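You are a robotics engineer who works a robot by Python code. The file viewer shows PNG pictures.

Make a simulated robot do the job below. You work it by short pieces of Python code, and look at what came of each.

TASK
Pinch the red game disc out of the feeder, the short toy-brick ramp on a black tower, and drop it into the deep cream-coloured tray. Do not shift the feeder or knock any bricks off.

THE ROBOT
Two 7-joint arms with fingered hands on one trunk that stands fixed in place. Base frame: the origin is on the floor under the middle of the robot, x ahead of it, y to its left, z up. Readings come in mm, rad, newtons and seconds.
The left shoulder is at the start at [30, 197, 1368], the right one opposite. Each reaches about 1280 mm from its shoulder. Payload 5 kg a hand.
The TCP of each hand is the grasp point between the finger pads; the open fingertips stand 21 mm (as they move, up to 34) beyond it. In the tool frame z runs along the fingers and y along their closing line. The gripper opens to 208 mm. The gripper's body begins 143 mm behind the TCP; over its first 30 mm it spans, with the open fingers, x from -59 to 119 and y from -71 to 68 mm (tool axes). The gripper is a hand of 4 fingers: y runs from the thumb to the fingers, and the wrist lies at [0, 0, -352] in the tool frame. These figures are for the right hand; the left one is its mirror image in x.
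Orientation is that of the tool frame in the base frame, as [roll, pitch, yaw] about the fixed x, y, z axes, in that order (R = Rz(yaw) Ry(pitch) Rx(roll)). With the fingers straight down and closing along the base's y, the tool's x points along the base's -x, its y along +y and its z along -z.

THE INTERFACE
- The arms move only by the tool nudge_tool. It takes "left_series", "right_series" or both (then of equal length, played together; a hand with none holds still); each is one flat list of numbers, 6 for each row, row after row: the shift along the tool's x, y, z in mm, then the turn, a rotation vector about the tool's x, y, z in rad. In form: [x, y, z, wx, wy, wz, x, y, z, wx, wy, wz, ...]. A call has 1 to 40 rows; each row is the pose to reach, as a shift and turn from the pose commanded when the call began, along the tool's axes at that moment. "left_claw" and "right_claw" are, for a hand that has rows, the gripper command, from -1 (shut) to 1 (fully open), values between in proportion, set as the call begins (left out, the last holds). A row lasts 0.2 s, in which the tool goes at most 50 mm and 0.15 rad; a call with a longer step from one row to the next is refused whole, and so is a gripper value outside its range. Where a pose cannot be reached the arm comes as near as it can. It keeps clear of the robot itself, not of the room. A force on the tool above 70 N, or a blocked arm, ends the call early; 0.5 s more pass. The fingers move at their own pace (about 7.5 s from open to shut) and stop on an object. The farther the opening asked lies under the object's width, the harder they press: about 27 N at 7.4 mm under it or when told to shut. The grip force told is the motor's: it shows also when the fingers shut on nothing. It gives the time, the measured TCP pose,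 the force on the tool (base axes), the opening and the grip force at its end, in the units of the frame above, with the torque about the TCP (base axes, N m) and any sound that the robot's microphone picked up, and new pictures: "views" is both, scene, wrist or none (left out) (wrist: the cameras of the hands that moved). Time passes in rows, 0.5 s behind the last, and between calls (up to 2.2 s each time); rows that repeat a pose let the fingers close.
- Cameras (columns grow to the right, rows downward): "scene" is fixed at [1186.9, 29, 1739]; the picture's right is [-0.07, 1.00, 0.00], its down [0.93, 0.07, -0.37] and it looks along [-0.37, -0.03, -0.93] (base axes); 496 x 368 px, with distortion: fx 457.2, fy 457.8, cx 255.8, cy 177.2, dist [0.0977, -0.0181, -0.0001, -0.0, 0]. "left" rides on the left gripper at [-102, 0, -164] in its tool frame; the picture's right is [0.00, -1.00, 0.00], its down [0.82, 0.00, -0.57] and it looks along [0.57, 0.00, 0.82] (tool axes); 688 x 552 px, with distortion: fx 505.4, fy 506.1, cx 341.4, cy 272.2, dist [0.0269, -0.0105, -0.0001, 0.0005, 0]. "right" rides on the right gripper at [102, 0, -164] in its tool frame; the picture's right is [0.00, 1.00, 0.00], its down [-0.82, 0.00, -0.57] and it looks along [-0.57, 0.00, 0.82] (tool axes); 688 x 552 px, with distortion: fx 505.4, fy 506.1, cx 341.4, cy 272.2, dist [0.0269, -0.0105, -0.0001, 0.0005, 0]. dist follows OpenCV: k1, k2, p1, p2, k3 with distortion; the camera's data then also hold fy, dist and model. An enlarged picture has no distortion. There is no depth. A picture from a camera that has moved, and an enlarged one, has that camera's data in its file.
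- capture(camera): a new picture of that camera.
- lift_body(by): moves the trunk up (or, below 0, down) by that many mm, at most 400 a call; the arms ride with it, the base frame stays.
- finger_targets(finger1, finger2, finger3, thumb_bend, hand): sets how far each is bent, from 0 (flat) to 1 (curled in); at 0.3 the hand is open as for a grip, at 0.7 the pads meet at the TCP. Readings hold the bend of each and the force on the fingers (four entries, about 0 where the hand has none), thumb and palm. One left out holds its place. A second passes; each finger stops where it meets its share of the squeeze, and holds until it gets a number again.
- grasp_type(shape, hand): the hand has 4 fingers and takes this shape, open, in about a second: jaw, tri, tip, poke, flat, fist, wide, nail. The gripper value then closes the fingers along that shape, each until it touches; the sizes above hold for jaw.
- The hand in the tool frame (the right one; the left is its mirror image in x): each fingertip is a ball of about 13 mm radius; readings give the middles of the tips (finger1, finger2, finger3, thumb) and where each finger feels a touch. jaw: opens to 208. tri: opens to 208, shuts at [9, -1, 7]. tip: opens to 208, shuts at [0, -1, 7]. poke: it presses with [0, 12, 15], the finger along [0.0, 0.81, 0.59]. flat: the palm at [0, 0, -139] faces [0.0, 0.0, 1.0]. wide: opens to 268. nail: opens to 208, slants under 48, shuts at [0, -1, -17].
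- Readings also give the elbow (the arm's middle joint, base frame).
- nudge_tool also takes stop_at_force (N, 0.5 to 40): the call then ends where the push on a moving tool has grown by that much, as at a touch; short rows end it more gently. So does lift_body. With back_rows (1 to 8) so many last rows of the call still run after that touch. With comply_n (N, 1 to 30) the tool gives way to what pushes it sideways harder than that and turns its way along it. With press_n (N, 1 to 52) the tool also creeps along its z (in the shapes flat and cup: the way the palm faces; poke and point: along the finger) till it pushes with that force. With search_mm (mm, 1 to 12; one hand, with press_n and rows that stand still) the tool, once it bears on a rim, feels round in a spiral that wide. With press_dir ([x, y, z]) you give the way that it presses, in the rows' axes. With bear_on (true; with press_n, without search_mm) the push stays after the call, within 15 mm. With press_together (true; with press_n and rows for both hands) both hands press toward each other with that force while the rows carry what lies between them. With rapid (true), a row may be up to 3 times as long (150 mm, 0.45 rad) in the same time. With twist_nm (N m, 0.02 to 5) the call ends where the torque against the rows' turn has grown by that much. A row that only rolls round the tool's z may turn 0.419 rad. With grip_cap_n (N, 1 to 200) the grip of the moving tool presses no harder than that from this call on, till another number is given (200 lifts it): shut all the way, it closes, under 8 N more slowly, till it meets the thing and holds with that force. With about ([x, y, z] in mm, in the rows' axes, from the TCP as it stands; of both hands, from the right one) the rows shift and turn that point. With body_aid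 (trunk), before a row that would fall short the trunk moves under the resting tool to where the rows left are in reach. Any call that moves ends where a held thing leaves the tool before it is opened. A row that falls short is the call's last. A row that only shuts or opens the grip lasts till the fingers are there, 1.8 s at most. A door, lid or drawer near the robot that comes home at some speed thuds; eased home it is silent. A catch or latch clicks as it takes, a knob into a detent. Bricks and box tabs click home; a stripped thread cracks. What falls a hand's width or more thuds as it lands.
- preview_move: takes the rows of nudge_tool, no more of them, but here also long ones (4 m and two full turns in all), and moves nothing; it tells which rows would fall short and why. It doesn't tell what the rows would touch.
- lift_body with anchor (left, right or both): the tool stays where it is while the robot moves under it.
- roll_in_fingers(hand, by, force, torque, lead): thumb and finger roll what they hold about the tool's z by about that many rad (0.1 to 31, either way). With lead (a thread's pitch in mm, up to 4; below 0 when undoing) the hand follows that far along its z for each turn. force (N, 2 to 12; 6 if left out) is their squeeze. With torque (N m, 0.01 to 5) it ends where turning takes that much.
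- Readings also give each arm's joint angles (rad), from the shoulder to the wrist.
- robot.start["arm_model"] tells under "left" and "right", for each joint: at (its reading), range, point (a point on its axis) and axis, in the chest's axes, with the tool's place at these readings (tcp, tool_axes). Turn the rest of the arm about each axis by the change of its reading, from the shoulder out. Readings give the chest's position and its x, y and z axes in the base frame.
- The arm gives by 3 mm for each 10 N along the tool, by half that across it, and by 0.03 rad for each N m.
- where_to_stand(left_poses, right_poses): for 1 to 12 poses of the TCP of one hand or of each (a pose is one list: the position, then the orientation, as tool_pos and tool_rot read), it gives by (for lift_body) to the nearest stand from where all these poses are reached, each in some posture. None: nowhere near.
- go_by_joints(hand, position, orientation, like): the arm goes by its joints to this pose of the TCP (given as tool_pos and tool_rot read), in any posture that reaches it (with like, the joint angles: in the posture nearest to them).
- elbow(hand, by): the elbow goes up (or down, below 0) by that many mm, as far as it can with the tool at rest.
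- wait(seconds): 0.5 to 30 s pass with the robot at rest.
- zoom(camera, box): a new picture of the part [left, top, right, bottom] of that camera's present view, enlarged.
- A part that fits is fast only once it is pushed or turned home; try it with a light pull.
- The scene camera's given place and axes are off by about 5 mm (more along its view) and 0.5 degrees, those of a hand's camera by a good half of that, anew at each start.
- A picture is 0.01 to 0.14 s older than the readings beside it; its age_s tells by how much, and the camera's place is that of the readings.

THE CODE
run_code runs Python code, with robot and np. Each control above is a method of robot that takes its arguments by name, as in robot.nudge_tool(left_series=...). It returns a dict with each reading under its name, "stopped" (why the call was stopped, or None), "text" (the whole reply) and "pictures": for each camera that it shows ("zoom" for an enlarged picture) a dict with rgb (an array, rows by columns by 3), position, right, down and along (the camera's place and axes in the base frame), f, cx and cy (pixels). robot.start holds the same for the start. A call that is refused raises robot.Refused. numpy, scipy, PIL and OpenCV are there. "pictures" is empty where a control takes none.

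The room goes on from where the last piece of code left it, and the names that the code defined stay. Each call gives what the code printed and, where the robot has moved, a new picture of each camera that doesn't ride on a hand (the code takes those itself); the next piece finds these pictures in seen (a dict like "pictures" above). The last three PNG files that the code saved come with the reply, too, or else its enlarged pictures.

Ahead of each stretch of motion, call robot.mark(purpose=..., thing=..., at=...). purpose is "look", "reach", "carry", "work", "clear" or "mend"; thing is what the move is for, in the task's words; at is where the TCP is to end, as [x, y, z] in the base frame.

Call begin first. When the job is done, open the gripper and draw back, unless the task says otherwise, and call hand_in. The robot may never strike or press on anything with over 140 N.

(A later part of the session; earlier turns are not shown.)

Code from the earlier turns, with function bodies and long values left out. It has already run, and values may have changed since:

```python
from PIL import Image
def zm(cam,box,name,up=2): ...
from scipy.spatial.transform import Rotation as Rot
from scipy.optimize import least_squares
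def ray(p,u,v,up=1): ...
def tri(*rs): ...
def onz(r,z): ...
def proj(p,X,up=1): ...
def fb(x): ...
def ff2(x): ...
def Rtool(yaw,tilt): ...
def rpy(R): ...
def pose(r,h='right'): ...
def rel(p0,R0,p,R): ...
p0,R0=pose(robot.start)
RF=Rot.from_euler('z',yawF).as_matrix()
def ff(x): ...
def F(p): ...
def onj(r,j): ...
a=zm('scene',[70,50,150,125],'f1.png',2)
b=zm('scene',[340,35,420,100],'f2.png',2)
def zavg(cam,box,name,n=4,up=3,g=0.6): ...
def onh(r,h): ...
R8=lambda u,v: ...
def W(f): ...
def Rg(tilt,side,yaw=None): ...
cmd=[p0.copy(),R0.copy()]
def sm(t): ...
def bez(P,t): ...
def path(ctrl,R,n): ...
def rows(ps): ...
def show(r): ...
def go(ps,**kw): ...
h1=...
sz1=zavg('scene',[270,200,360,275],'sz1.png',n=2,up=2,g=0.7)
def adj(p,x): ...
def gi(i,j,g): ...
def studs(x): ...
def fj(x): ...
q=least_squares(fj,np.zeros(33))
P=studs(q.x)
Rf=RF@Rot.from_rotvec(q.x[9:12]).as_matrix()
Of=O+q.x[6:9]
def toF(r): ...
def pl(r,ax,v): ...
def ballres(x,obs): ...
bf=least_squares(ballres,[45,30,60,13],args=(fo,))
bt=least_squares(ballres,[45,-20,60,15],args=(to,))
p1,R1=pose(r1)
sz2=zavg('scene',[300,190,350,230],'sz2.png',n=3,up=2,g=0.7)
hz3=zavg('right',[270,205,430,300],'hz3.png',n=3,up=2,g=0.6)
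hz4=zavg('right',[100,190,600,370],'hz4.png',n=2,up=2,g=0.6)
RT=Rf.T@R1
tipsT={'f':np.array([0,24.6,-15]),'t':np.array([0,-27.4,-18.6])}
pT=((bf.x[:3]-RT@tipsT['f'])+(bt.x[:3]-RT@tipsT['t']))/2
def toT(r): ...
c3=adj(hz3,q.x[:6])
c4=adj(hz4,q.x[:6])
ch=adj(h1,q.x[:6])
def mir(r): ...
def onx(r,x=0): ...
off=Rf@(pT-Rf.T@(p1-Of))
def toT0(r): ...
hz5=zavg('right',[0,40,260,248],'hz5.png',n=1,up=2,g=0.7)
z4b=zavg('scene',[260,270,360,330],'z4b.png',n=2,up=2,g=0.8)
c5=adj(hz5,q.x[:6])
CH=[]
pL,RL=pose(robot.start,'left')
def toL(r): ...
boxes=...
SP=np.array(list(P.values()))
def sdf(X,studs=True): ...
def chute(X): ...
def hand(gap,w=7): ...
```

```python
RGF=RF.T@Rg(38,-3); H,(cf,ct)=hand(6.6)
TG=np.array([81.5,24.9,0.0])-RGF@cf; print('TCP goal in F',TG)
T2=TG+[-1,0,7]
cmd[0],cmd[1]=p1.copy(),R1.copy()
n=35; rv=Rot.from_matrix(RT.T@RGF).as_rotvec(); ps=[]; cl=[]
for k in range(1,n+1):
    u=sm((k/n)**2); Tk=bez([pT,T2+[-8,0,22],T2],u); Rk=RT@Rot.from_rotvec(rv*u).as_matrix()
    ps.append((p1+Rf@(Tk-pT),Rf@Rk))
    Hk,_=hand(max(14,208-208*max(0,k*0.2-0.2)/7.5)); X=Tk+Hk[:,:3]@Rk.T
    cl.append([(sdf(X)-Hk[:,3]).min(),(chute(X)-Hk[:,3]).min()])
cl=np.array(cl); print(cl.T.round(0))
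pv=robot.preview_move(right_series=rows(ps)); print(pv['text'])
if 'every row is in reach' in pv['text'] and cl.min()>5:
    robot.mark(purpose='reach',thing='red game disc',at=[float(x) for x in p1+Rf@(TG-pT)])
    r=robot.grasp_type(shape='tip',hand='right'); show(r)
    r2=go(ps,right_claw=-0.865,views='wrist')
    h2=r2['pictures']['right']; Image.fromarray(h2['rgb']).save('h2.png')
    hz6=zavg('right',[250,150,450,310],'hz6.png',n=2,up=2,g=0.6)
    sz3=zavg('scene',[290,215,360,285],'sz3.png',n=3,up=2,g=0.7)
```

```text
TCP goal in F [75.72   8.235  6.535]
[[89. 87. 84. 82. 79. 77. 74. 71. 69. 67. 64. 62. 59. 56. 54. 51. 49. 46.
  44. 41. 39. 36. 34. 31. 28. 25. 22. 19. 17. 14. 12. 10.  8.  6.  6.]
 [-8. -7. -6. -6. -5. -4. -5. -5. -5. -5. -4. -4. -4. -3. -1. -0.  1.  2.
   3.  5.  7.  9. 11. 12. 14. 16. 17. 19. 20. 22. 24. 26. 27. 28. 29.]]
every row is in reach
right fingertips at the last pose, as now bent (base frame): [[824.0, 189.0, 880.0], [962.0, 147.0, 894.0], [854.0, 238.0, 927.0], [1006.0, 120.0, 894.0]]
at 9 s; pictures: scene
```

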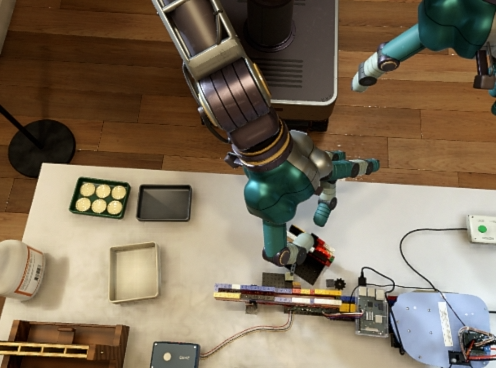

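```python
_hand=hand
def hand2(gap,w=7):
    H,o=_hand(gap,w); dz=np.sqrt(155**2-(gap/2-52)**2)-np.sqrt(155**2-52**2)-0.33*gap/2
    H[:,2]+=dz; return H,[c+[0,0,dz] for c in o]
print(hand2(208)[1],[ (g,round((chute(pT+hand2(g)[0][:,:3]@RT.T)-hand2(g)[0][:,3]).min(),1)) for g in (50,100,140,170,190,208)])
ps=[]; cl=[]
for k in range(1,n+1):
    u=sm((k/n)**2); Tk=bez([pT,T2+[-8,0,22],T2],u); Rk=RT@Rot.from_rotvec(rv*u).as_matrix()
    ps.append((p1+Rf@(Tk-pT),Rf@Rk))
    Hk,_=hand2(max(14,208-208*max(0,k*0.2-0.6)/7.5)); X=Tk+Hk[:,:3]@Rk.T
    cl.append([(sdf(X)-Hk[:,3]).min(),(chute(X)-Hk[:,3]).min()])
cl=np.array(cl); print(cl.T.round(0))
if cl[:,1].min()>8 and cl[:,0].min()>3:
    robot.mark(purpose='reach',thing='red game disc',at=[float(x) for x in p1+Rf@(TG-pT)])
    r=robot.grasp_type(shape='tip',hand='right'); show(r)
    r2=go(ps,right_claw=-0.865,views='wrist')
    h2=r2['pictures']['right']; Image.fromarray(h2['rgb']).save('h2.png')
    hz6=zavg('right',[250,150,450,310],'hz6.png',n=2,up=2,g=0.6)
    sz3=zavg('scene',[290,215,360,285],'sz3.png',n=3,up=2,g=0.7)
```

```text
[array([  0. , 117. ,   8.3]), array([   0., -119.,    6.])] [(50, np.float64(42.1)), (100, np.float64(20.8)), (140, np.float64(11.0)), (170, np.float64(15.0)), (190, np.float64(18.7)), (208, np.float64(22.2))]
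[[97. 97. 97. 94. 91. 88. 86. 83. 80. 77. 74. 71. 69. 66. 63. 60. 57. 54.
  51. 48. 45. 42. 40. 37. 34. 31. 27. 24. 21. 18. 16. 13. 11.  9.  7.]
 [22. 22. 22. 21. 20. 19. 18. 17. 15. 14. 13. 12. 10.  9.  8.  6.  6.  6.
   6.  6.  6.  6.  7.  8. 10. 12. 13. 15. 16. 18. 20. 22. 23. 24. 26.]]
at 9 s; pictures: none, as the robot has not moved
```

```python
n=40; ps=[]; cl=[]
for k in range(1,n+1):
    u=sm((k/n)**2.5); Tk=bez([pT,T2+[-10,4,30],T2],u); Rk=RT@Rot.from_rotvec(rv*u).as_matrix()
    ps.append((p1+Rf@(Tk-pT),Rf@Rk))
    Hk,_=hand2(max(14,208-208*max(0,k*0.2-0.6)/7.5)); X=Tk+Hk[:,:3]@Rk.T
    cl.append([(sdf(X)-Hk[:,3]).min(),(chute(X)-Hk[:,3]).min()])
cl=np.array(cl); print(cl.T.round(0))
if cl[:,1].min()>8 and cl[:,0].min()>3:
    robot.mark(purpose='reach',thing='red game disc',at=[float(x) for x in p1+Rf@(TG-pT)])
    r=robot.grasp_type(shape='tip',hand='right'); show(r)
    r2=go(ps,right_claw=-0.865,views='wrist')
    h2=r2['pictures']['right']; Image.fromarray(h2['rgb']).save('h2.png')
    hz6=zavg('right',[250,150,450,310],'hz6.png',n=2,up=2,g=0.6)
    sz3=zavg('scene',[290,215,360,285],'sz3.png',n=3,up=2,g=0.7)
```

```text
[[97. 97. 97. 94. 91. 88. 86. 83. 80. 77. 75. 72. 69. 67. 64. 61. 59. 56.
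  54. 51. 49. 47. 44. 42. 40. 37. 34. 32. 29. 27. 24. 21. 19. 16. 14. 11.
   9.  7.  6.  5.]
 [22. 22. 22. 21. 20. 19. 18. 17. 16. 15. 14. 13. 12. 11. 11. 10. 11. 12.
  13. 14. 15. 17. 18. 19. 20. 21. 22. 24. 25. 27. 28. 29. 30. 31. 32. 33.
  34. 33. 32. 31.]]
time_s: 9.6
right_tool_pos: [968.0, 124.1, 915.9]
right_tool_rot: [-3.08, 0.516, -2.057]
right_force: [0.1, 0.6, 0.3]
right_torque: [0.01, 0.02, 0.0]
right_gripper_width: 200.7
right_grip_force: 0.1
right_shape: tip
right_bend: [0.0, 0.31, 0.0, 0.32]
right_finger forces: [0.0, 0.0, 0.0, 0.1, 0.0, 0.0]
right_fingertips: [[37.1, 164.2, -19.7], [-0.1, 115.6, 9.3], [-37.1, 164.2, -19.1], [0.2, -115.1, 7.3]]
right_joint angles: [0.059, 1.401, 0.469, 0.923, -0.649, 0.627, -2.243]
right_elbow: [507.2, -222.0, 1403.6]
trunk travel left (down, up): [-220.0, 270.0]
chest position: [7.1, 0.5, 1365.4]
chest axes: [[1.0, 0.0, -0.0051], [0.0, 1.0, -0.001], [0.0051, 0.001, 1.0]]
time_s: 21.6
right_tool_pos: [986.4, 144.2, 880.3]
right_tool_rot: [3.07, 0.676, -2.124]
right_force: [-1.0, 0.0, 0.6]
right_torque: [-0.02, 0.0, -0.03]
right_gripper_width: 14.4
right_grip_force: 0.1
right_shape: tip
right_bend: [0.0, 0.67, 0.0, 0.67]
right_finger forces: [0.0, 0.1, 0.0, 0.1, 0.1, 0.0]
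right_fingertips: [[37.1, 164.0, -20.2], [-0.2, 19.9, 8.4], [-37.1, 164.2, -19.1], [-0.1, -22.3, 6.6]]
right_joint angles: [0.148, 1.578, 0.667, 0.717, -0.553, 0.677, -2.492]
right_elbow: [506.9, -226.4, 1318.2]
right joints allow a turn about the tool's z of: [6.109, -0.524]
trunk travel left (down, up): [-220.0, 270.0]
chest position: [7.1, 0.5, 1365.4]
chest axes: [[1.0, -0.0001, -0.0051], [0.0001, 1.0, -0.001], [0.0051, 0.001, 1.0]]
cmd [986.363 142.939 881.125]
at 22 s; pictures: scene, h2.png, hz6.png, sz3.png
```

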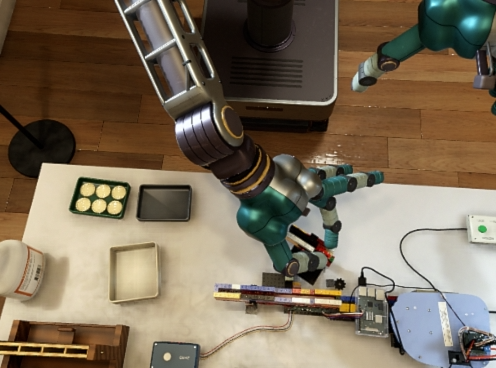

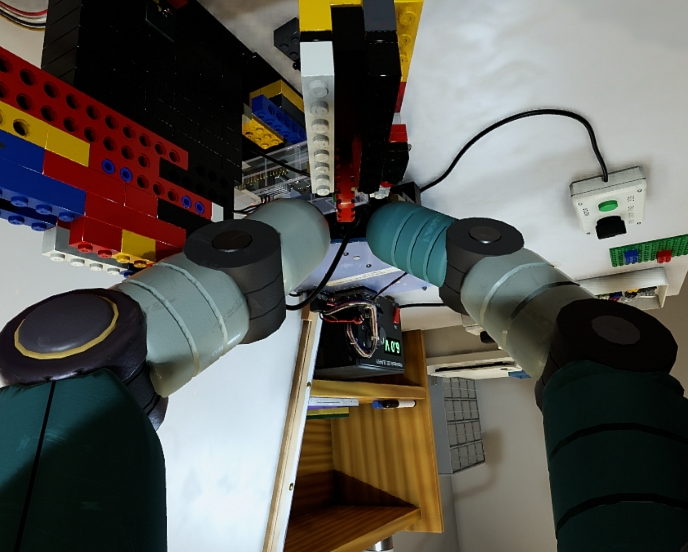

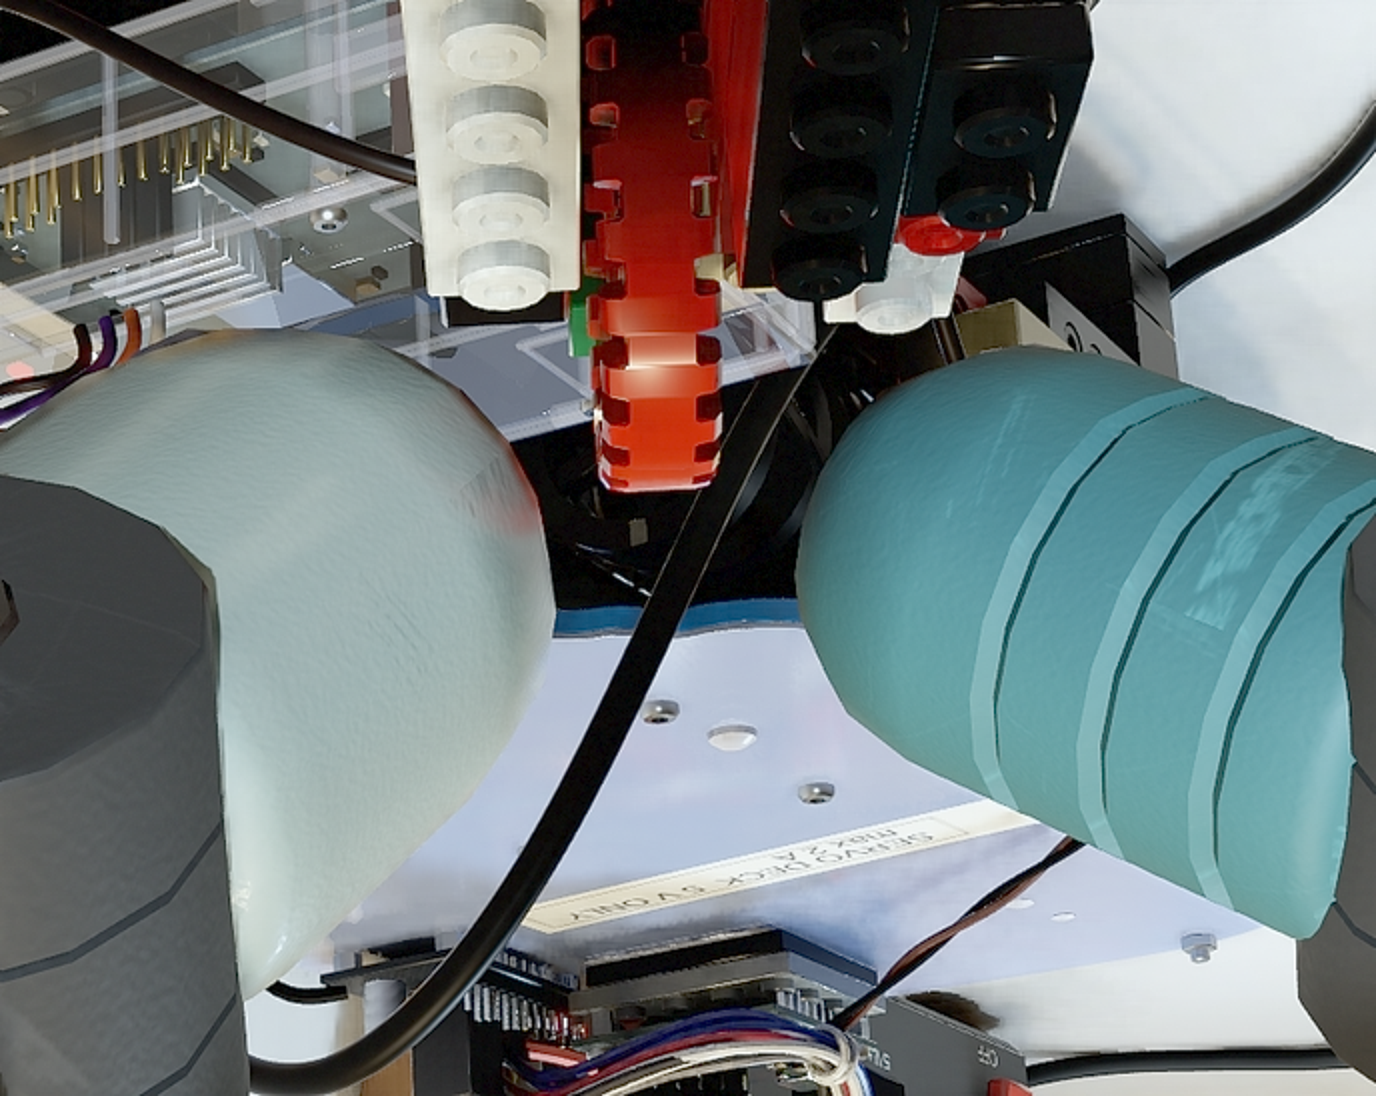

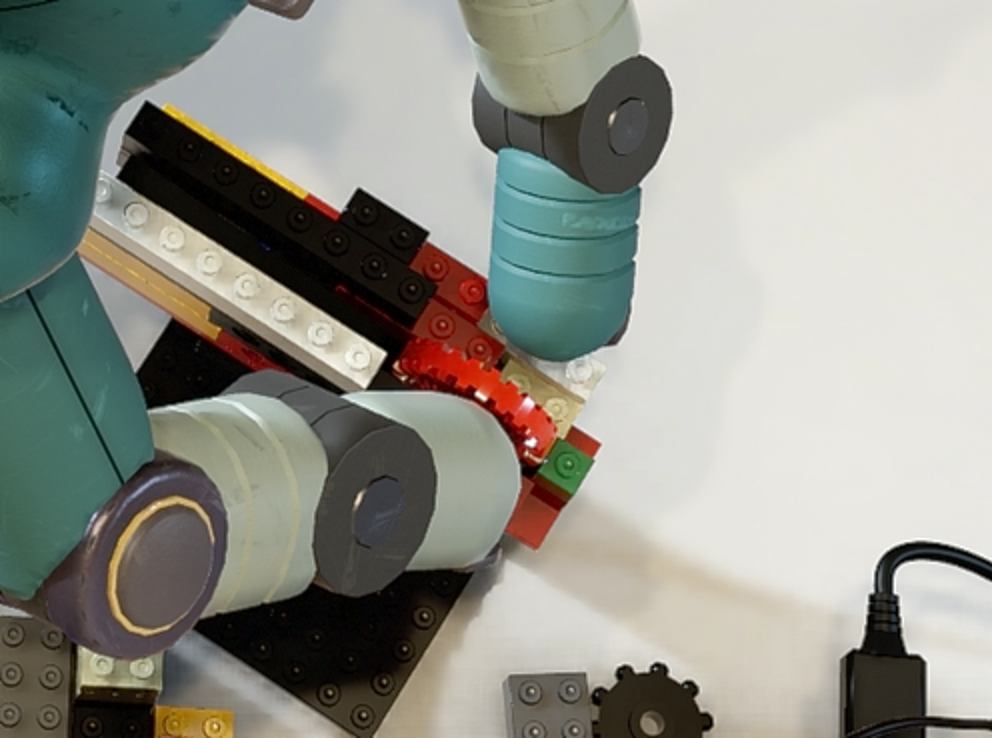

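```python
hp2={(7,0):(503,288),(6,0):(500,215),(5,0):(496,137),(4,0):(493,55),(7,2):(818,281),(6,2):(829,209),(5,2):(841,133),(4,2):(854,53),(5,3):(1005,130),(6,3):(986,209),(11,3):(893,316)}
def fitcam(p,hp):
    def f(x):
        c=adj(p,x); return np.r_[np.concatenate([(proj(c,Of+Rf@P[k],2)-uv)/1.5 for k,uv in hp.items()]),(x[:3]-q.x[:3])/2,(x[3:]-q.x[3:6])/0.004]
    s_=least_squares(f,q.x[:6]); print(s_.x,np.std(s_.fun)); return adj(p,s_.x)
c6=fitcam(hz6,hp2)
fo=[toF(ray(c6,*uv,2)) for uv in [(796,575),(803,510),(830,447),(875,398),(935,365),(1010,347),(812,645),(845,712)]]+[toF(ray(sz3,*uv,2)) for uv in [(490,305),(502,333),(528,354),(565,361),(598,349),(622,326)]]
to=[toF(ray(c6,*uv,2)) for uv in [(556,610),(545,525),(515,452),(465,392),(400,350),(320,330),(538,675)]]+[toF(ray(sz3,*uv,2)) for uv in [(455,395),(488,411),(510,440),(521,480),(512,522),(492,548)]]
bf2=least_squares(ballres,[80,30,7,13],args=(fo,)); bt2=least_squares(ballres,[80,-14,7,15],args=(to,))
print('finger',bf2.x,bf2.fun,'\nthumb',bt2.x,bt2.fun)
p2,R2=pose(r2); RT2=Rf.T@R2
for k in (1,3): print('reading',pT+Rf.T@(p2+R2@r2['right_fingertips'][k]-p1))
print(RT2, RGF)
print('disc top edges',pl(ray(c6,597,470,2),0,76.5),pl(ray(c6,720,465,2),0,76.5))
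print('studs in scene',proj(sz3,Of+Rf@P[(7,0)],2),proj(sz3,Of+Rf@P[(12,1)],2))
```

```text
[ 1.959 -3.104  0.082  0.006 -0.008  0.011] 0.9475841085147683
finger [79.896 28.669  7.64  12.686] [-0.022  0.05   0.134  0.066 -0.104 -0.037 -0.184  0.094 -0.088  0.112
  0.041 -0.039 -0.2    0.178] 
thumb [ 79.028 -13.26    7.504  15.32 ] [ 0.155  0.04   0.117  0.109  0.014 -0.254 -0.203  0.043  0.118 -0.209
 -0.13   0.029  0.171]
reading [81.012 29.098  7.336]
reading [ 80.151 -13.12    6.331]
[[-0.787 -0.008  0.617]
 [ 0.028  0.998  0.049]
 [-0.617  0.056 -0.785]] [[-0.788 -0.     0.616]
 [ 0.032  0.999  0.041]
 [-0.615  0.052 -0.787]]
disc top edges [76.5    4.829  1.758] [76.5   11.817  1.787]
studs in scene [359.08  357.392] [567.988 463.843]
at 22 s; pictures: none, as the robot has not moved
```

```python
cmd[0],cmd[1]=p2.copy(),R2.copy()
tgt=p2+Rf@np.array([2.0,-0.7,-7.7])
robot.mark(purpose='reach',thing='red game disc',at=[float(x) for x in tgt])
r3=go(path([p2+Rf@np.array([2.0,-0.7,-4]),tgt],R2,6),stop_at_force=2.0,views='wrist')
hz7=zavg('right',[250,150,450,310],'hz7.png',n=2,up=2,g=0.6)
sz4=zavg('scene',[290,215,360,285],'sz4.png',n=3,up=2,g=0.7)
```

```text
time_s: 23.4
right_tool_pos: [989.5, 146.6, 876.7]
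right_tool_rot: [3.07, 0.681, -2.125]
right_force: [0.5, -0.3, 1.2]
right_torque: [0.05, 0.02, -0.04]
right_gripper_width: 14.3
right_grip_force: 0.1
right_shape: tip
right_bend: [0.0, 0.67, 0.0, 0.67]
right_finger forces: [0.0, 1.9, 0.0, 0.0, 0.0, 0.0]
right_fingertips: [[36.7, 164.8, -19.1], [-0.9, 19.4, 8.4], [-37.1, 164.2, -19.1], [-0.1, -22.3, 6.6]]
right_touch: [-, [7.2, 17.4, 22.2], -, -]
right_joint angles: [0.141, 1.6, 0.675, 0.679, -0.548, 0.693, -2.51]
right_elbow: [506.9, -219.8, 1306.1]
right joints allow a turn about the tool's z of: [5.934, -0.524]
trunk travel left (down, up): [-220.0, 270.0]
chest position: [7.0, 0.5, 1365.4]
chest axes: [[1.0, 0.0, -0.005], [0.0, 1.0, -0.0009], [0.005, 0.0009, 1.0]]
stopped in row 6 (right hand): the force on the tool changed by as much as was asked; the commanded pose now lies on the row's line, as far along as the tool got
cmd [989.5 146.6 876.7]
at 23 s; pictures: scene, hz7.png, sz4.png
```

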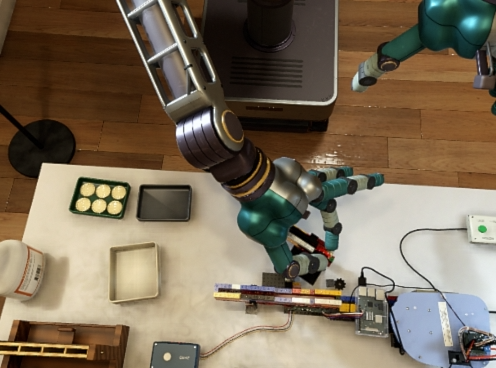

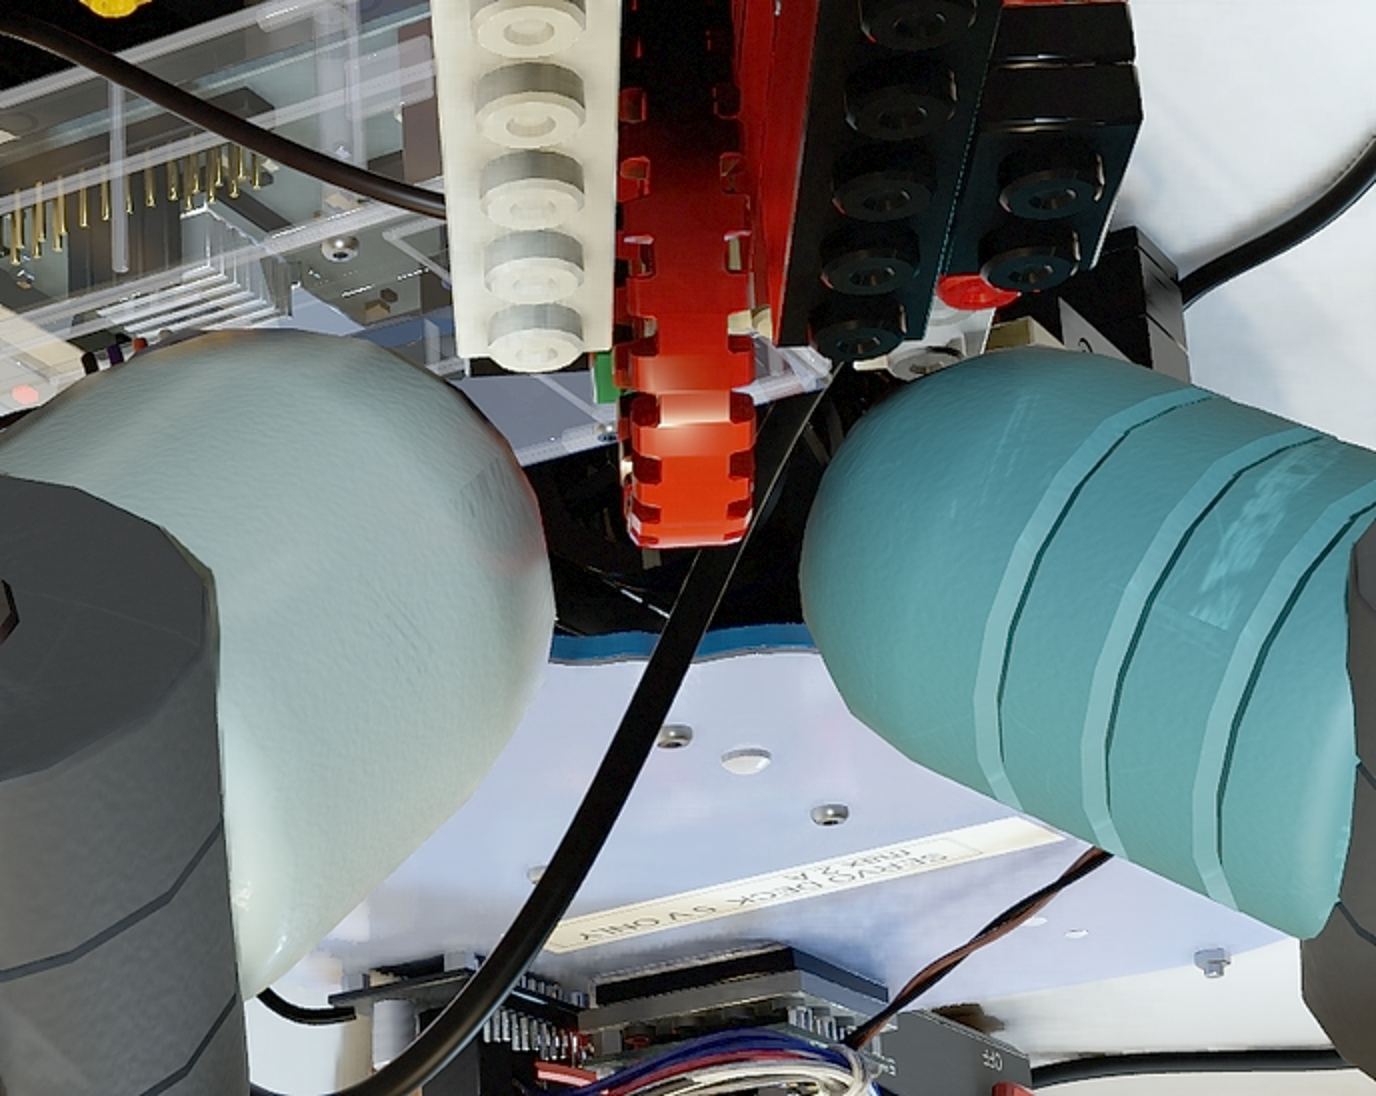

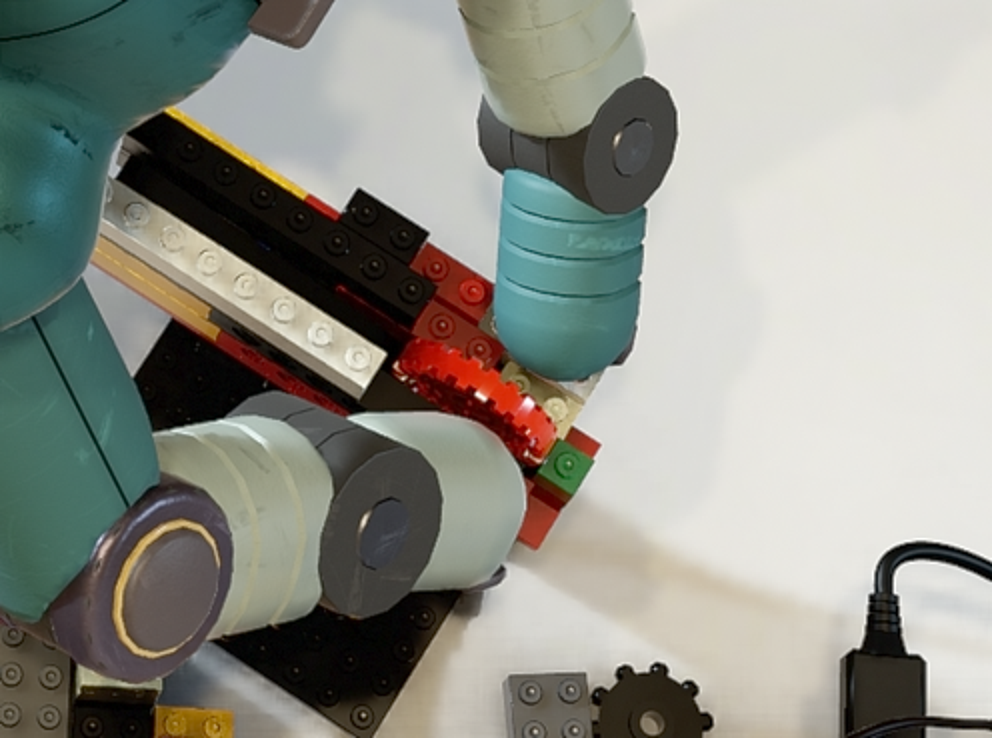

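```python
hp3={(7,0):(535,349),(6,0):(534,279),(5,0):(532,203),(4,0):(530,122),(3,0):(528,35),(7,2):(856,341),(6,2):(869,272),(5,2):(883,197),(4,2):(899,115),(5,3):(1050,195),(6,3):(1029,271)}
c7=fitcam(hz7,hp3)
fo=[toF(ray(c7,*uv,2)) for uv in [(800,575),(807,510),(833,449),(878,400),(938,366),(1015,347),(816,645),(848,712)]]+[toF(ray(sz4,*uv,2)) for uv in [(496,325),(508,352),(534,373),(571,380),(604,368),(628,345)]]
to=[toF(ray(c7,*uv,2)) for uv in [(556,610),(545,525),(515,452),(465,392),(400,350),(320,330),(538,675)]]+[toF(ray(sz4,*uv,2)) for uv in [(460,415),(493,431),(515,460),(526,500),(517,542),(497,568)]]
bf3=least_squares(ballres,[80,30,7,13],args=(fo,)); bt3=least_squares(ballres,[80,-14,7,15],args=(to,))
print('finger',bf3.x,'\nthumb',bt3.x)
p3,R3=pose(r3); RT3=Rf.T@R3; print('moved',Rf.T@(p3-p2))
print('touch',bf3.x[:3]+RT3@(np.array([7.2,17.4,22.2])-[0,19.9,8.4]))
print('disc top edges',pl(ray(c7,624,520,2),0,76.5),pl(ray(c7,753,515,2),0,76.5))
o,d=toF(ray(c7,690,548,2)); nn=np.array([-d[2],0,d[0]]);nn/=np.linalg.norm(nn); print('hc',(o@nn-16-nn[0]*77.9)/nn[2],'beyond edge',(bf3.x[:3]-o)@nn,(bt3.x[:3]-o)@nn)
hz8=zavg('right',[345,175,435,247],'hz8.png',n=3,up=2,g=0.5)
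sz5=zavg('scene',[315,234,345,258],'sz5.png',n=3,up=2,g=0.7)
```

```text
[ 0.293 -4.489 -1.012  0.008 -0.01   0.011] 1.0355626751521025
finger [82.521 27.522  3.308 12.758] 
thumb [ 81.589 -14.772   3.024  15.367]
moved [ 3.577 -1.509 -3.641]
touch [ 85.47   25.897 -12.093]
disc top edges [76.5    4.639  1.392] [76.5   11.849  1.46 ]
hc -14.393932202560809 beyond edge 2.1918661833710176 1.5964723251718447
at 23 s; pictures: hz8.png, sz5.png
```

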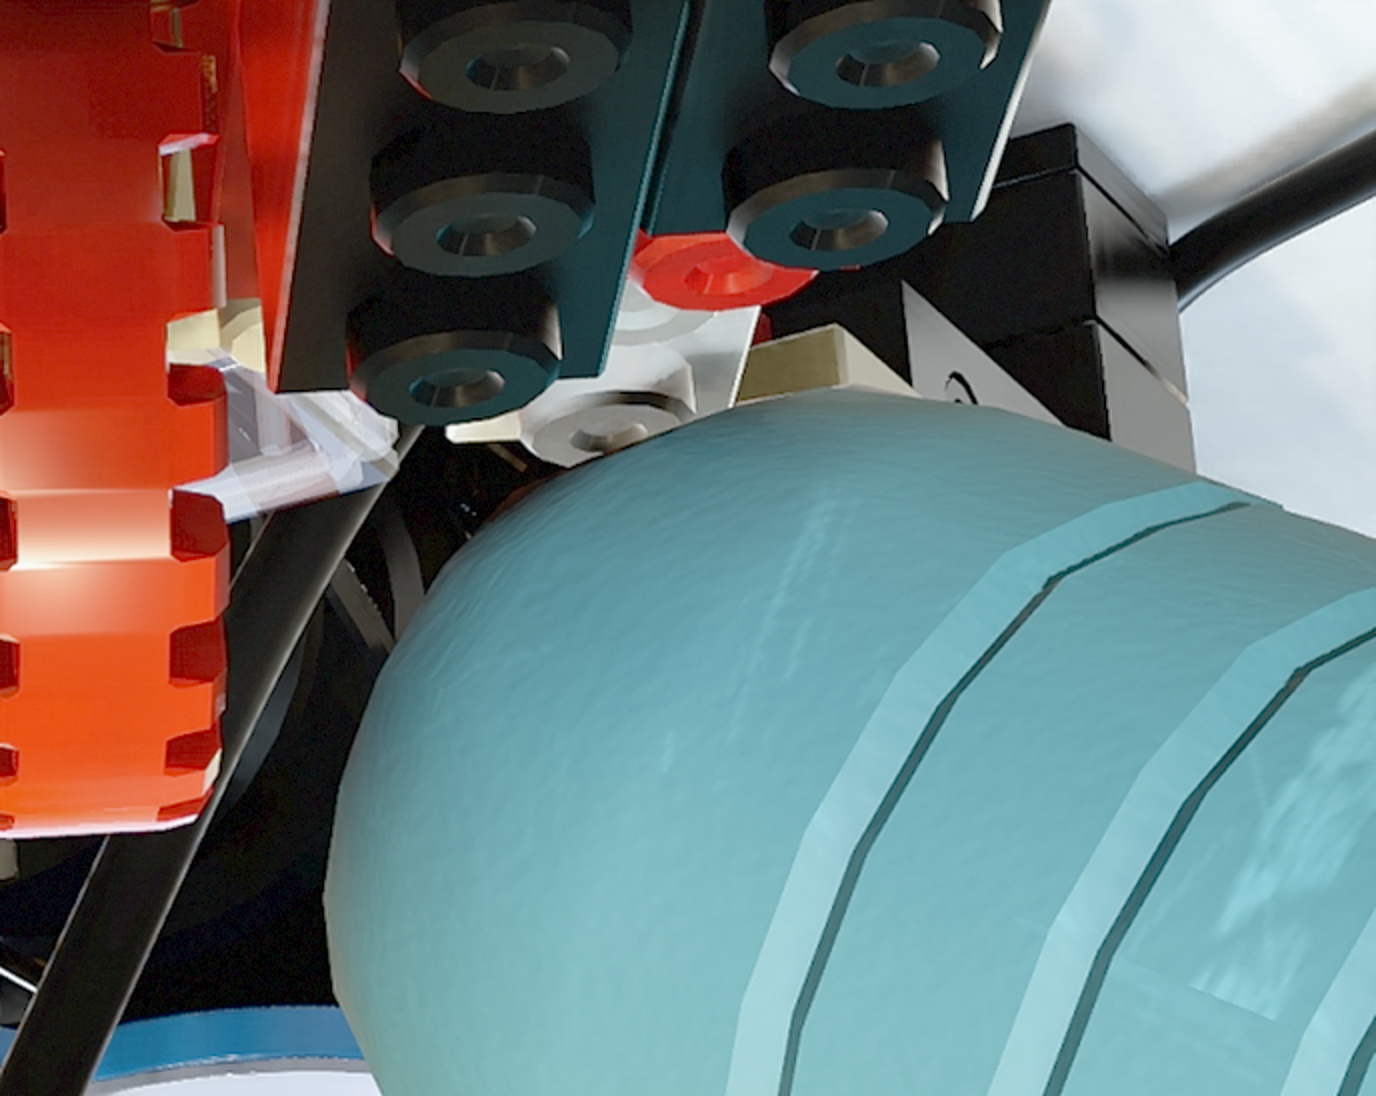

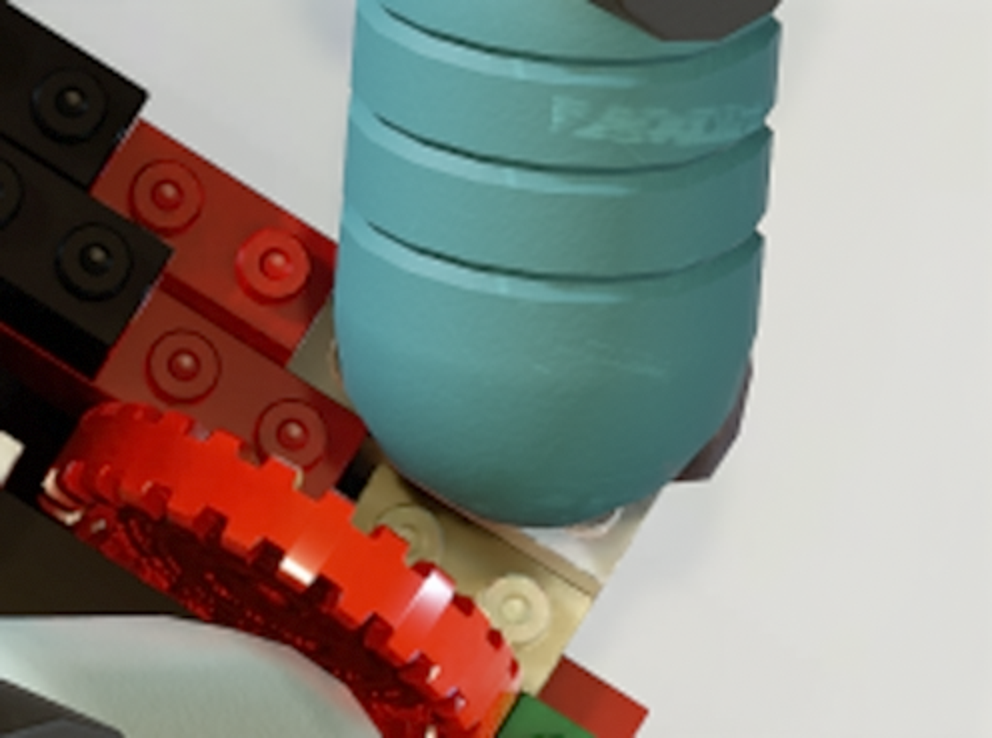

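```python
tgt=cmd[0]+Rf@np.array([-0.5,0.2,1.3])
robot.mark(purpose='reach',thing='red game disc',at=[float(x) for x in tgt])
r4=go(path([tgt],cmd[1],2),views='wrist')
p4,R4=pose(r4); print('moved',Rf.T@(p4-p3))
hz9=zavg('right',[250,150,450,310],'hz9.png',n=2,up=2,g=0.6)
sz6=zavg('scene',[290,215,360,285],'sz6.png',n=3,up=2,g=0.7)
```

```text
time_s: 24.1
right_tool_pos: [989.7, 146.9, 875.7]
right_tool_rot: [3.068, 0.678, -2.125]
right_force: [1.2, -0.6, -0.3]
right_torque: [-0.03, 0.01, -0.04]
right_gripper_width: 15.4
right_grip_force: 0.1
right_shape: tip
right_bend: [0.0, 0.67, 0.0, 0.67]
right_finger forces: [0.0, 0.0, 0.0, 0.0, 0.0, 0.0]
right_fingertips: [[36.7, 164.8, -19.1], [-0.9, 19.4, 8.4], [-37.1, 164.2, -19.1], [-0.1, -22.3, 6.6]]
right_joint angles: [0.141, 1.597, 0.674, 0.682, -0.548, 0.689, -2.506]
right_elbow: [509.4, -219.5, 1308.5]
right joints allow a turn about the tool's z of: [5.934, -0.524]
trunk travel left (down, up): [-220.0, 270.0]
chest position: [7.2, 0.5, 1365.4]
chest axes: [[1.0, -0.0001, -0.0052], [0.0001, 1.0, -0.001], [0.0052, 0.001, 1.0]]
cmd [989.072 146.251 877.994]
moved [ 0.348 -0.026 -1.004]
at 24 s; pictures: scene, hz9.png, sz6.png
```

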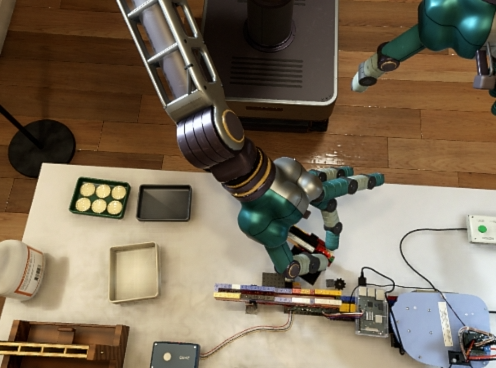

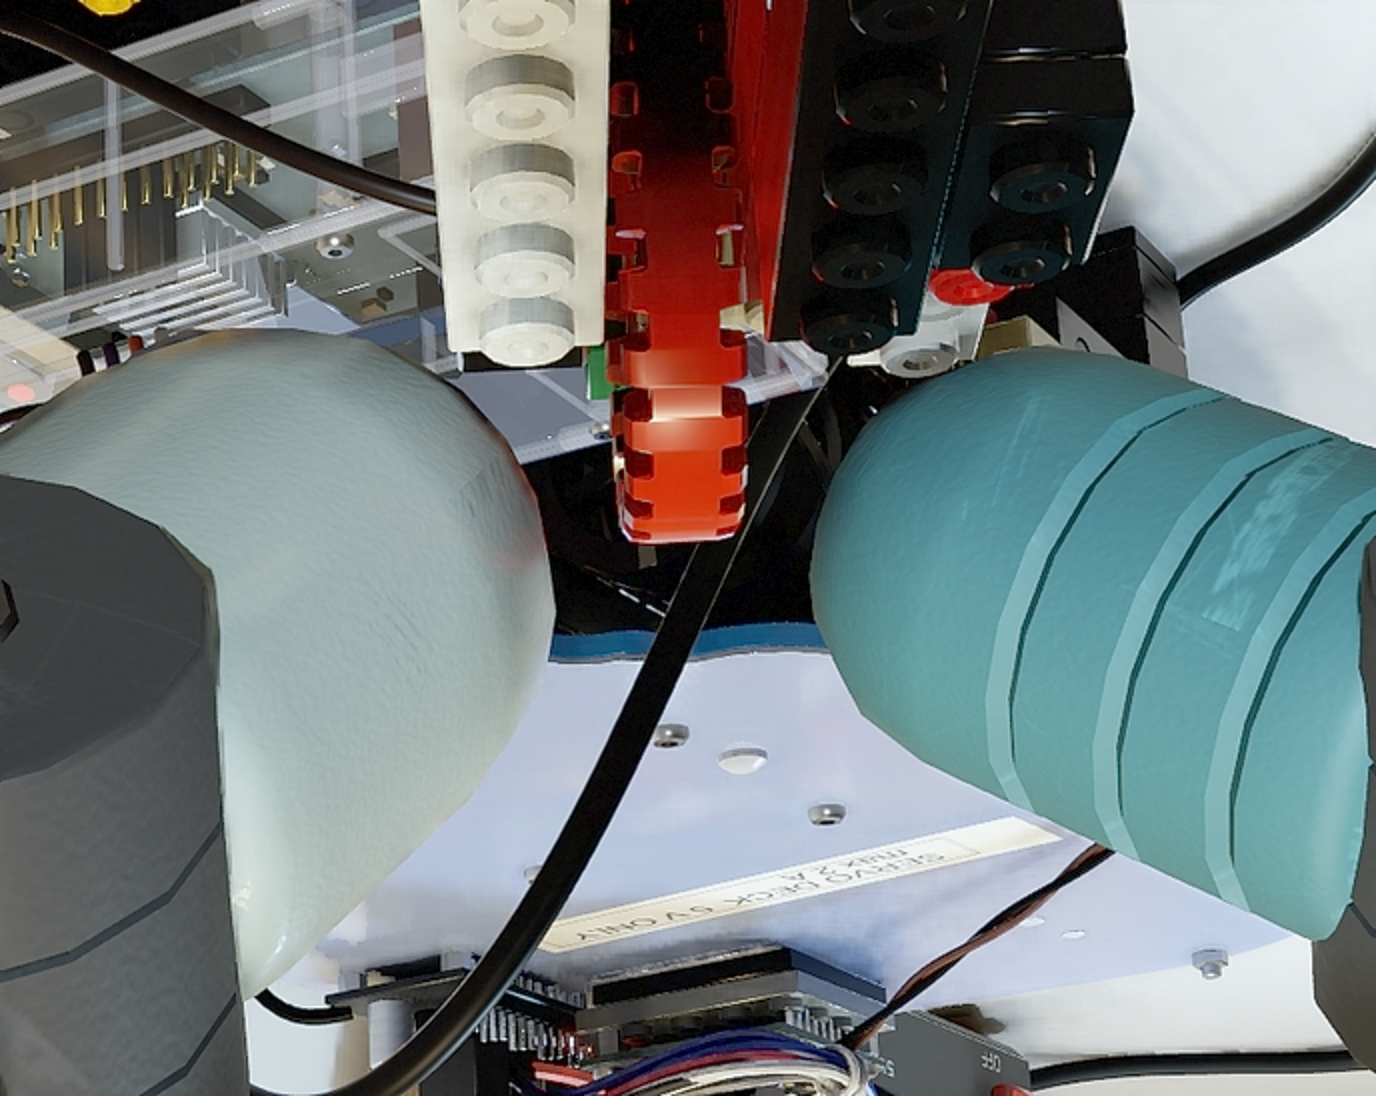

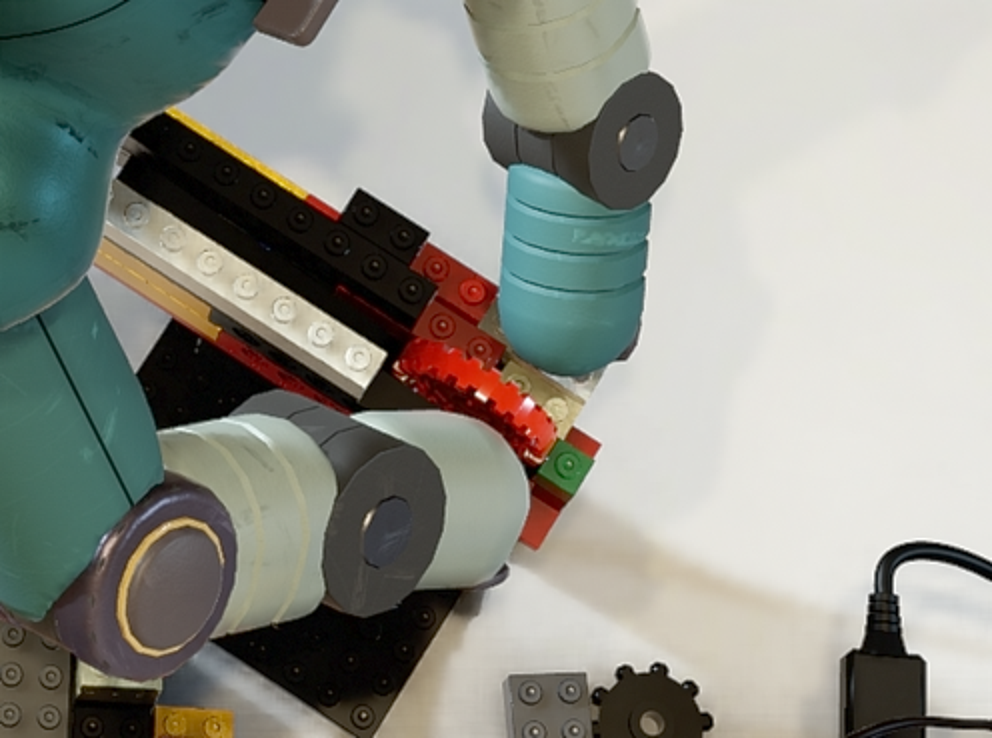

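```python
cmd[0],cmd[1]=p4.copy(),R4.copy()
robot.mark(purpose='reach',thing='red game disc',at=[float(x) for x in p4])
r5=go([(cmd[0],cmd[1])]*3,right_claw=-1,grip_cap_n=4,views='wrist')
hz10=zavg('right',[250,150,450,310],'hz10.png',n=2,up=2,g=0.6)
sz7=zavg('scene',[290,215,360,285],'sz7.png',n=3,up=2,g=0.7)
```

```text
time_s: 25.7
right_tool_pos: [989.8, 146.4, 876.1]
right_tool_rot: [3.068, 0.678, -2.124]
right_force: [0.7, -0.1, 0.9]
right_mean force: [-0.1, -0.18, 0.45]
right_torque: [0.01, 0.0, 0.01]
right_gripper_width: 2.0
right_grip_force: 3.4
right_shape: tip
right_bend: [0.12, 0.7, 0.12, 0.7]
right_finger forces: [0.0, 3.4, 0.0, 0.0, 3.4, 0.0]
right_fingertips: [[37.0, 147.5, -6.8], [-0.2, 14.2, 8.3], [-37.5, 147.0, -6.2], [0.0, -16.4, 5.4]]
right_touch: [-, [2.4, 2.4, 9.3], -, [1.5, -2.9, 9.8]]
right_joint angles: [0.141, 1.597, 0.674, 0.684, -0.55, 0.689, -2.506]
right_elbow: [507.3, -221.4, 1311.6]
right joints allow a turn about the tool's z of: [5.934, -0.524]
trunk travel left (down, up): [-220.0, 270.0]
chest position: [7.1, 0.4, 1365.4]
chest axes: [[1.0, 0.0, -0.0051], [0.0, 1.0, -0.0009], [0.0051, 0.0009, 1.0]]
cmd [989.7 146.9 875.7]
at 26 s; pictures: scene, hz10.png, sz7.png
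```

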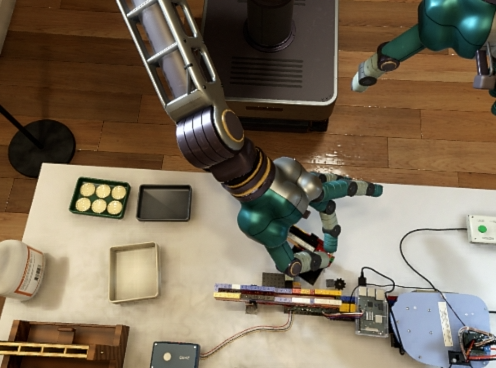

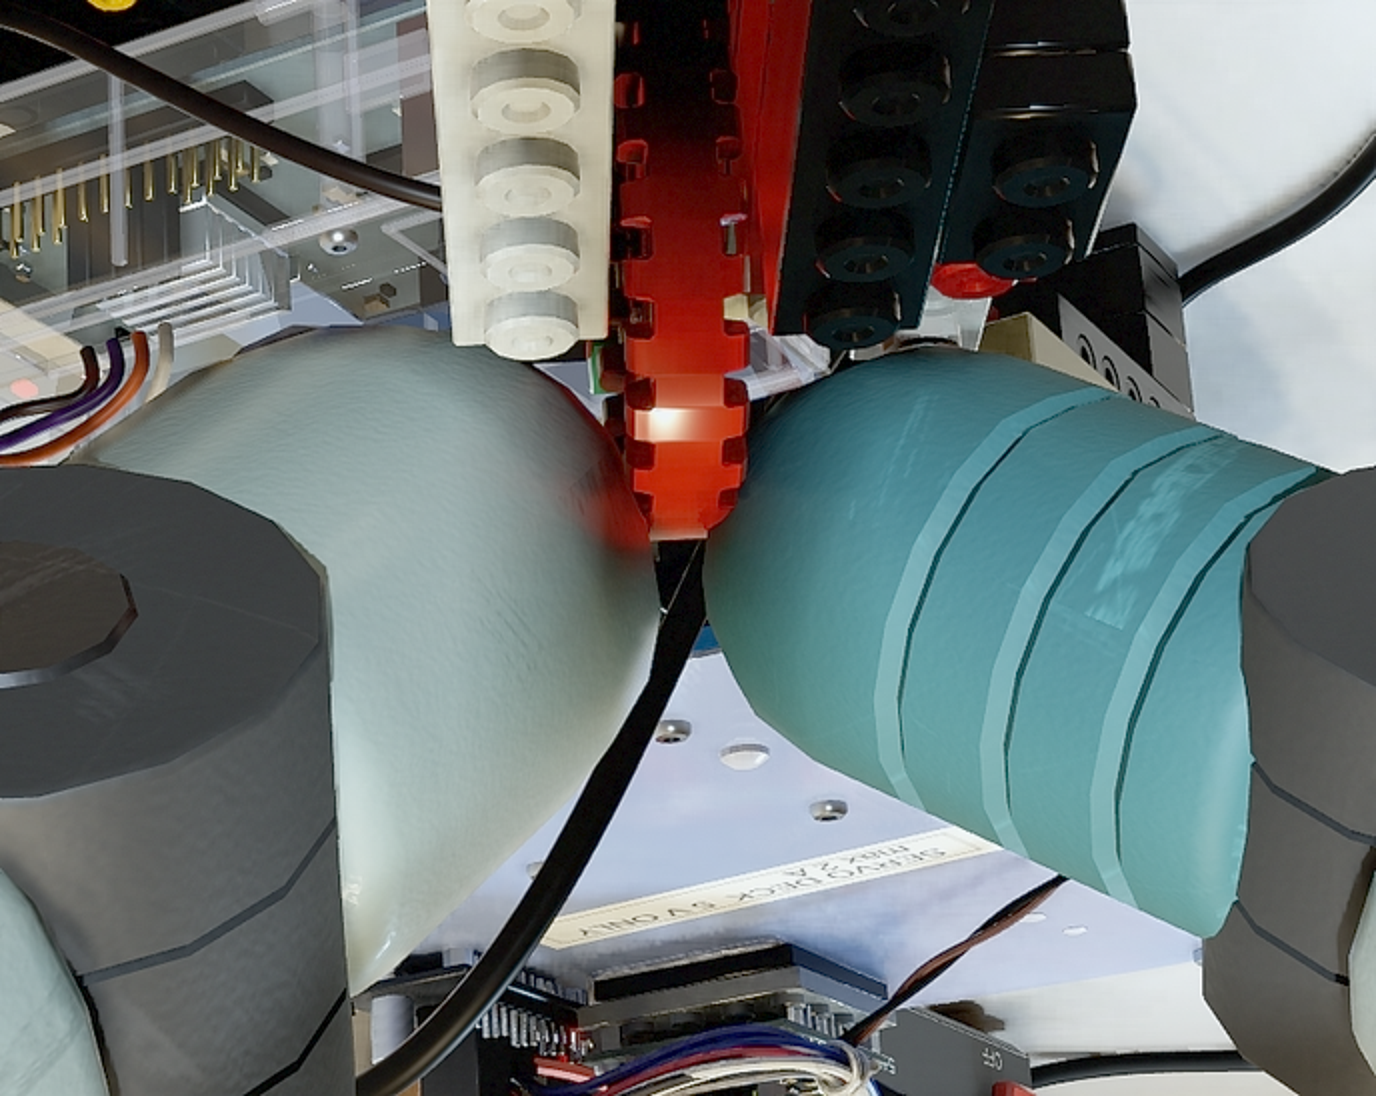

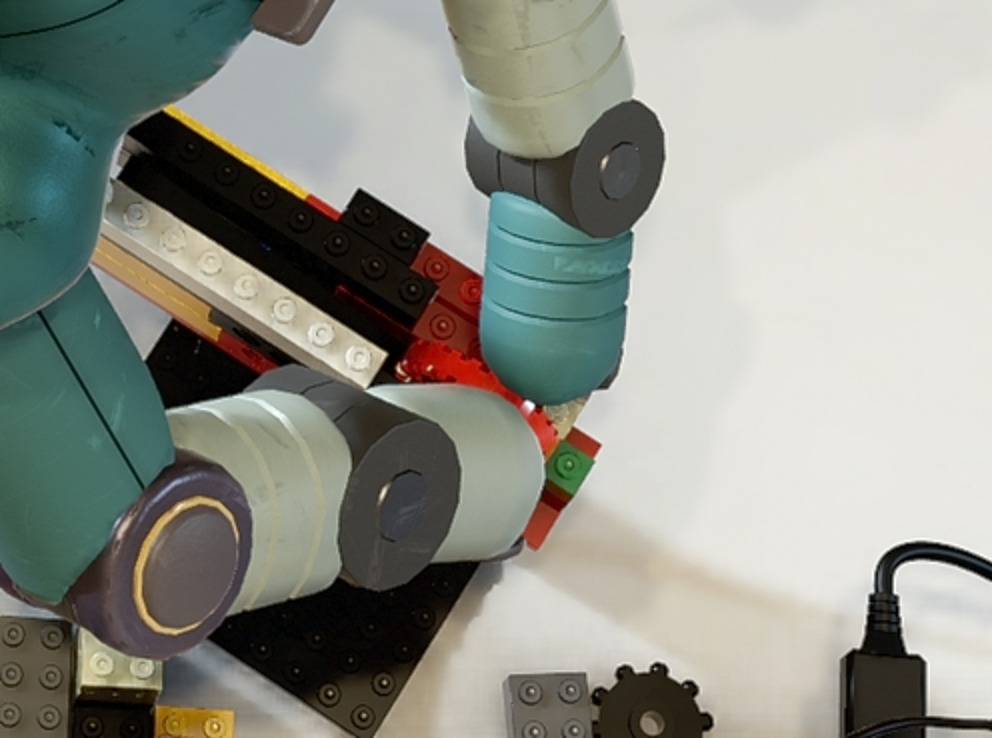

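```python
tgt=cmd[0]+Rf@np.array([-0.5,0,8])
robot.mark(purpose='carry',thing='red game disc',at=[float(x) for x in tgt])
r6=go(path([tgt],cmd[1],4),views='wrist')
hz11=zavg('right',[250,150,450,310],'hz11.png',n=1,up=2,g=0.6)
sz8=zavg('scene',[290,215,360,285],'sz8.png',n=1,up=2,g=0.7)
```

```text
time_s: 26.8
right_tool_pos: [988.9, 145.8, 883.2]
right_tool_rot: [3.068, 0.678, -2.124]
right_force: [-0.1, 0.0, -0.8]
right_torque: [-0.01, 0.02, 0.01]
right_gripper_width: 2.0
right_grip_force: 3.4
right_shape: tip
right_bend: [0.14, 0.7, 0.14, 0.7]
right_finger forces: [0.1, 3.1, 0.0, 0.1, 3.2, 0.1]
right_fingertips: [[36.5, 142.8, -4.2], [-0.2, 14.2, 8.3], [-37.4, 143.4, -4.1], [0.0, -16.4, 5.4]]
right_touch: [-, [2.1, 3.7, 9.3], -, [2.1, -3.1, 9.2]]
right_joint angles: [0.145, 1.58, 0.67, 0.707, -0.55, 0.686, -2.496]
right_elbow: [507.9, -223.4, 1318.0]
right joints allow a turn about the tool's z of: [6.109, -0.524]
trunk travel left (down, up): [-220.0, 270.0]
chest position: [7.3, 0.5, 1365.4]
chest axes: [[1.0, 0.0, -0.0052], [0.0, 1.0, -0.0009], [0.0052, 0.0009, 1.0]]
cmd [989.408 146.385 883.694]
at 27 s; pictures: scene, hz11.png, sz8.png
```

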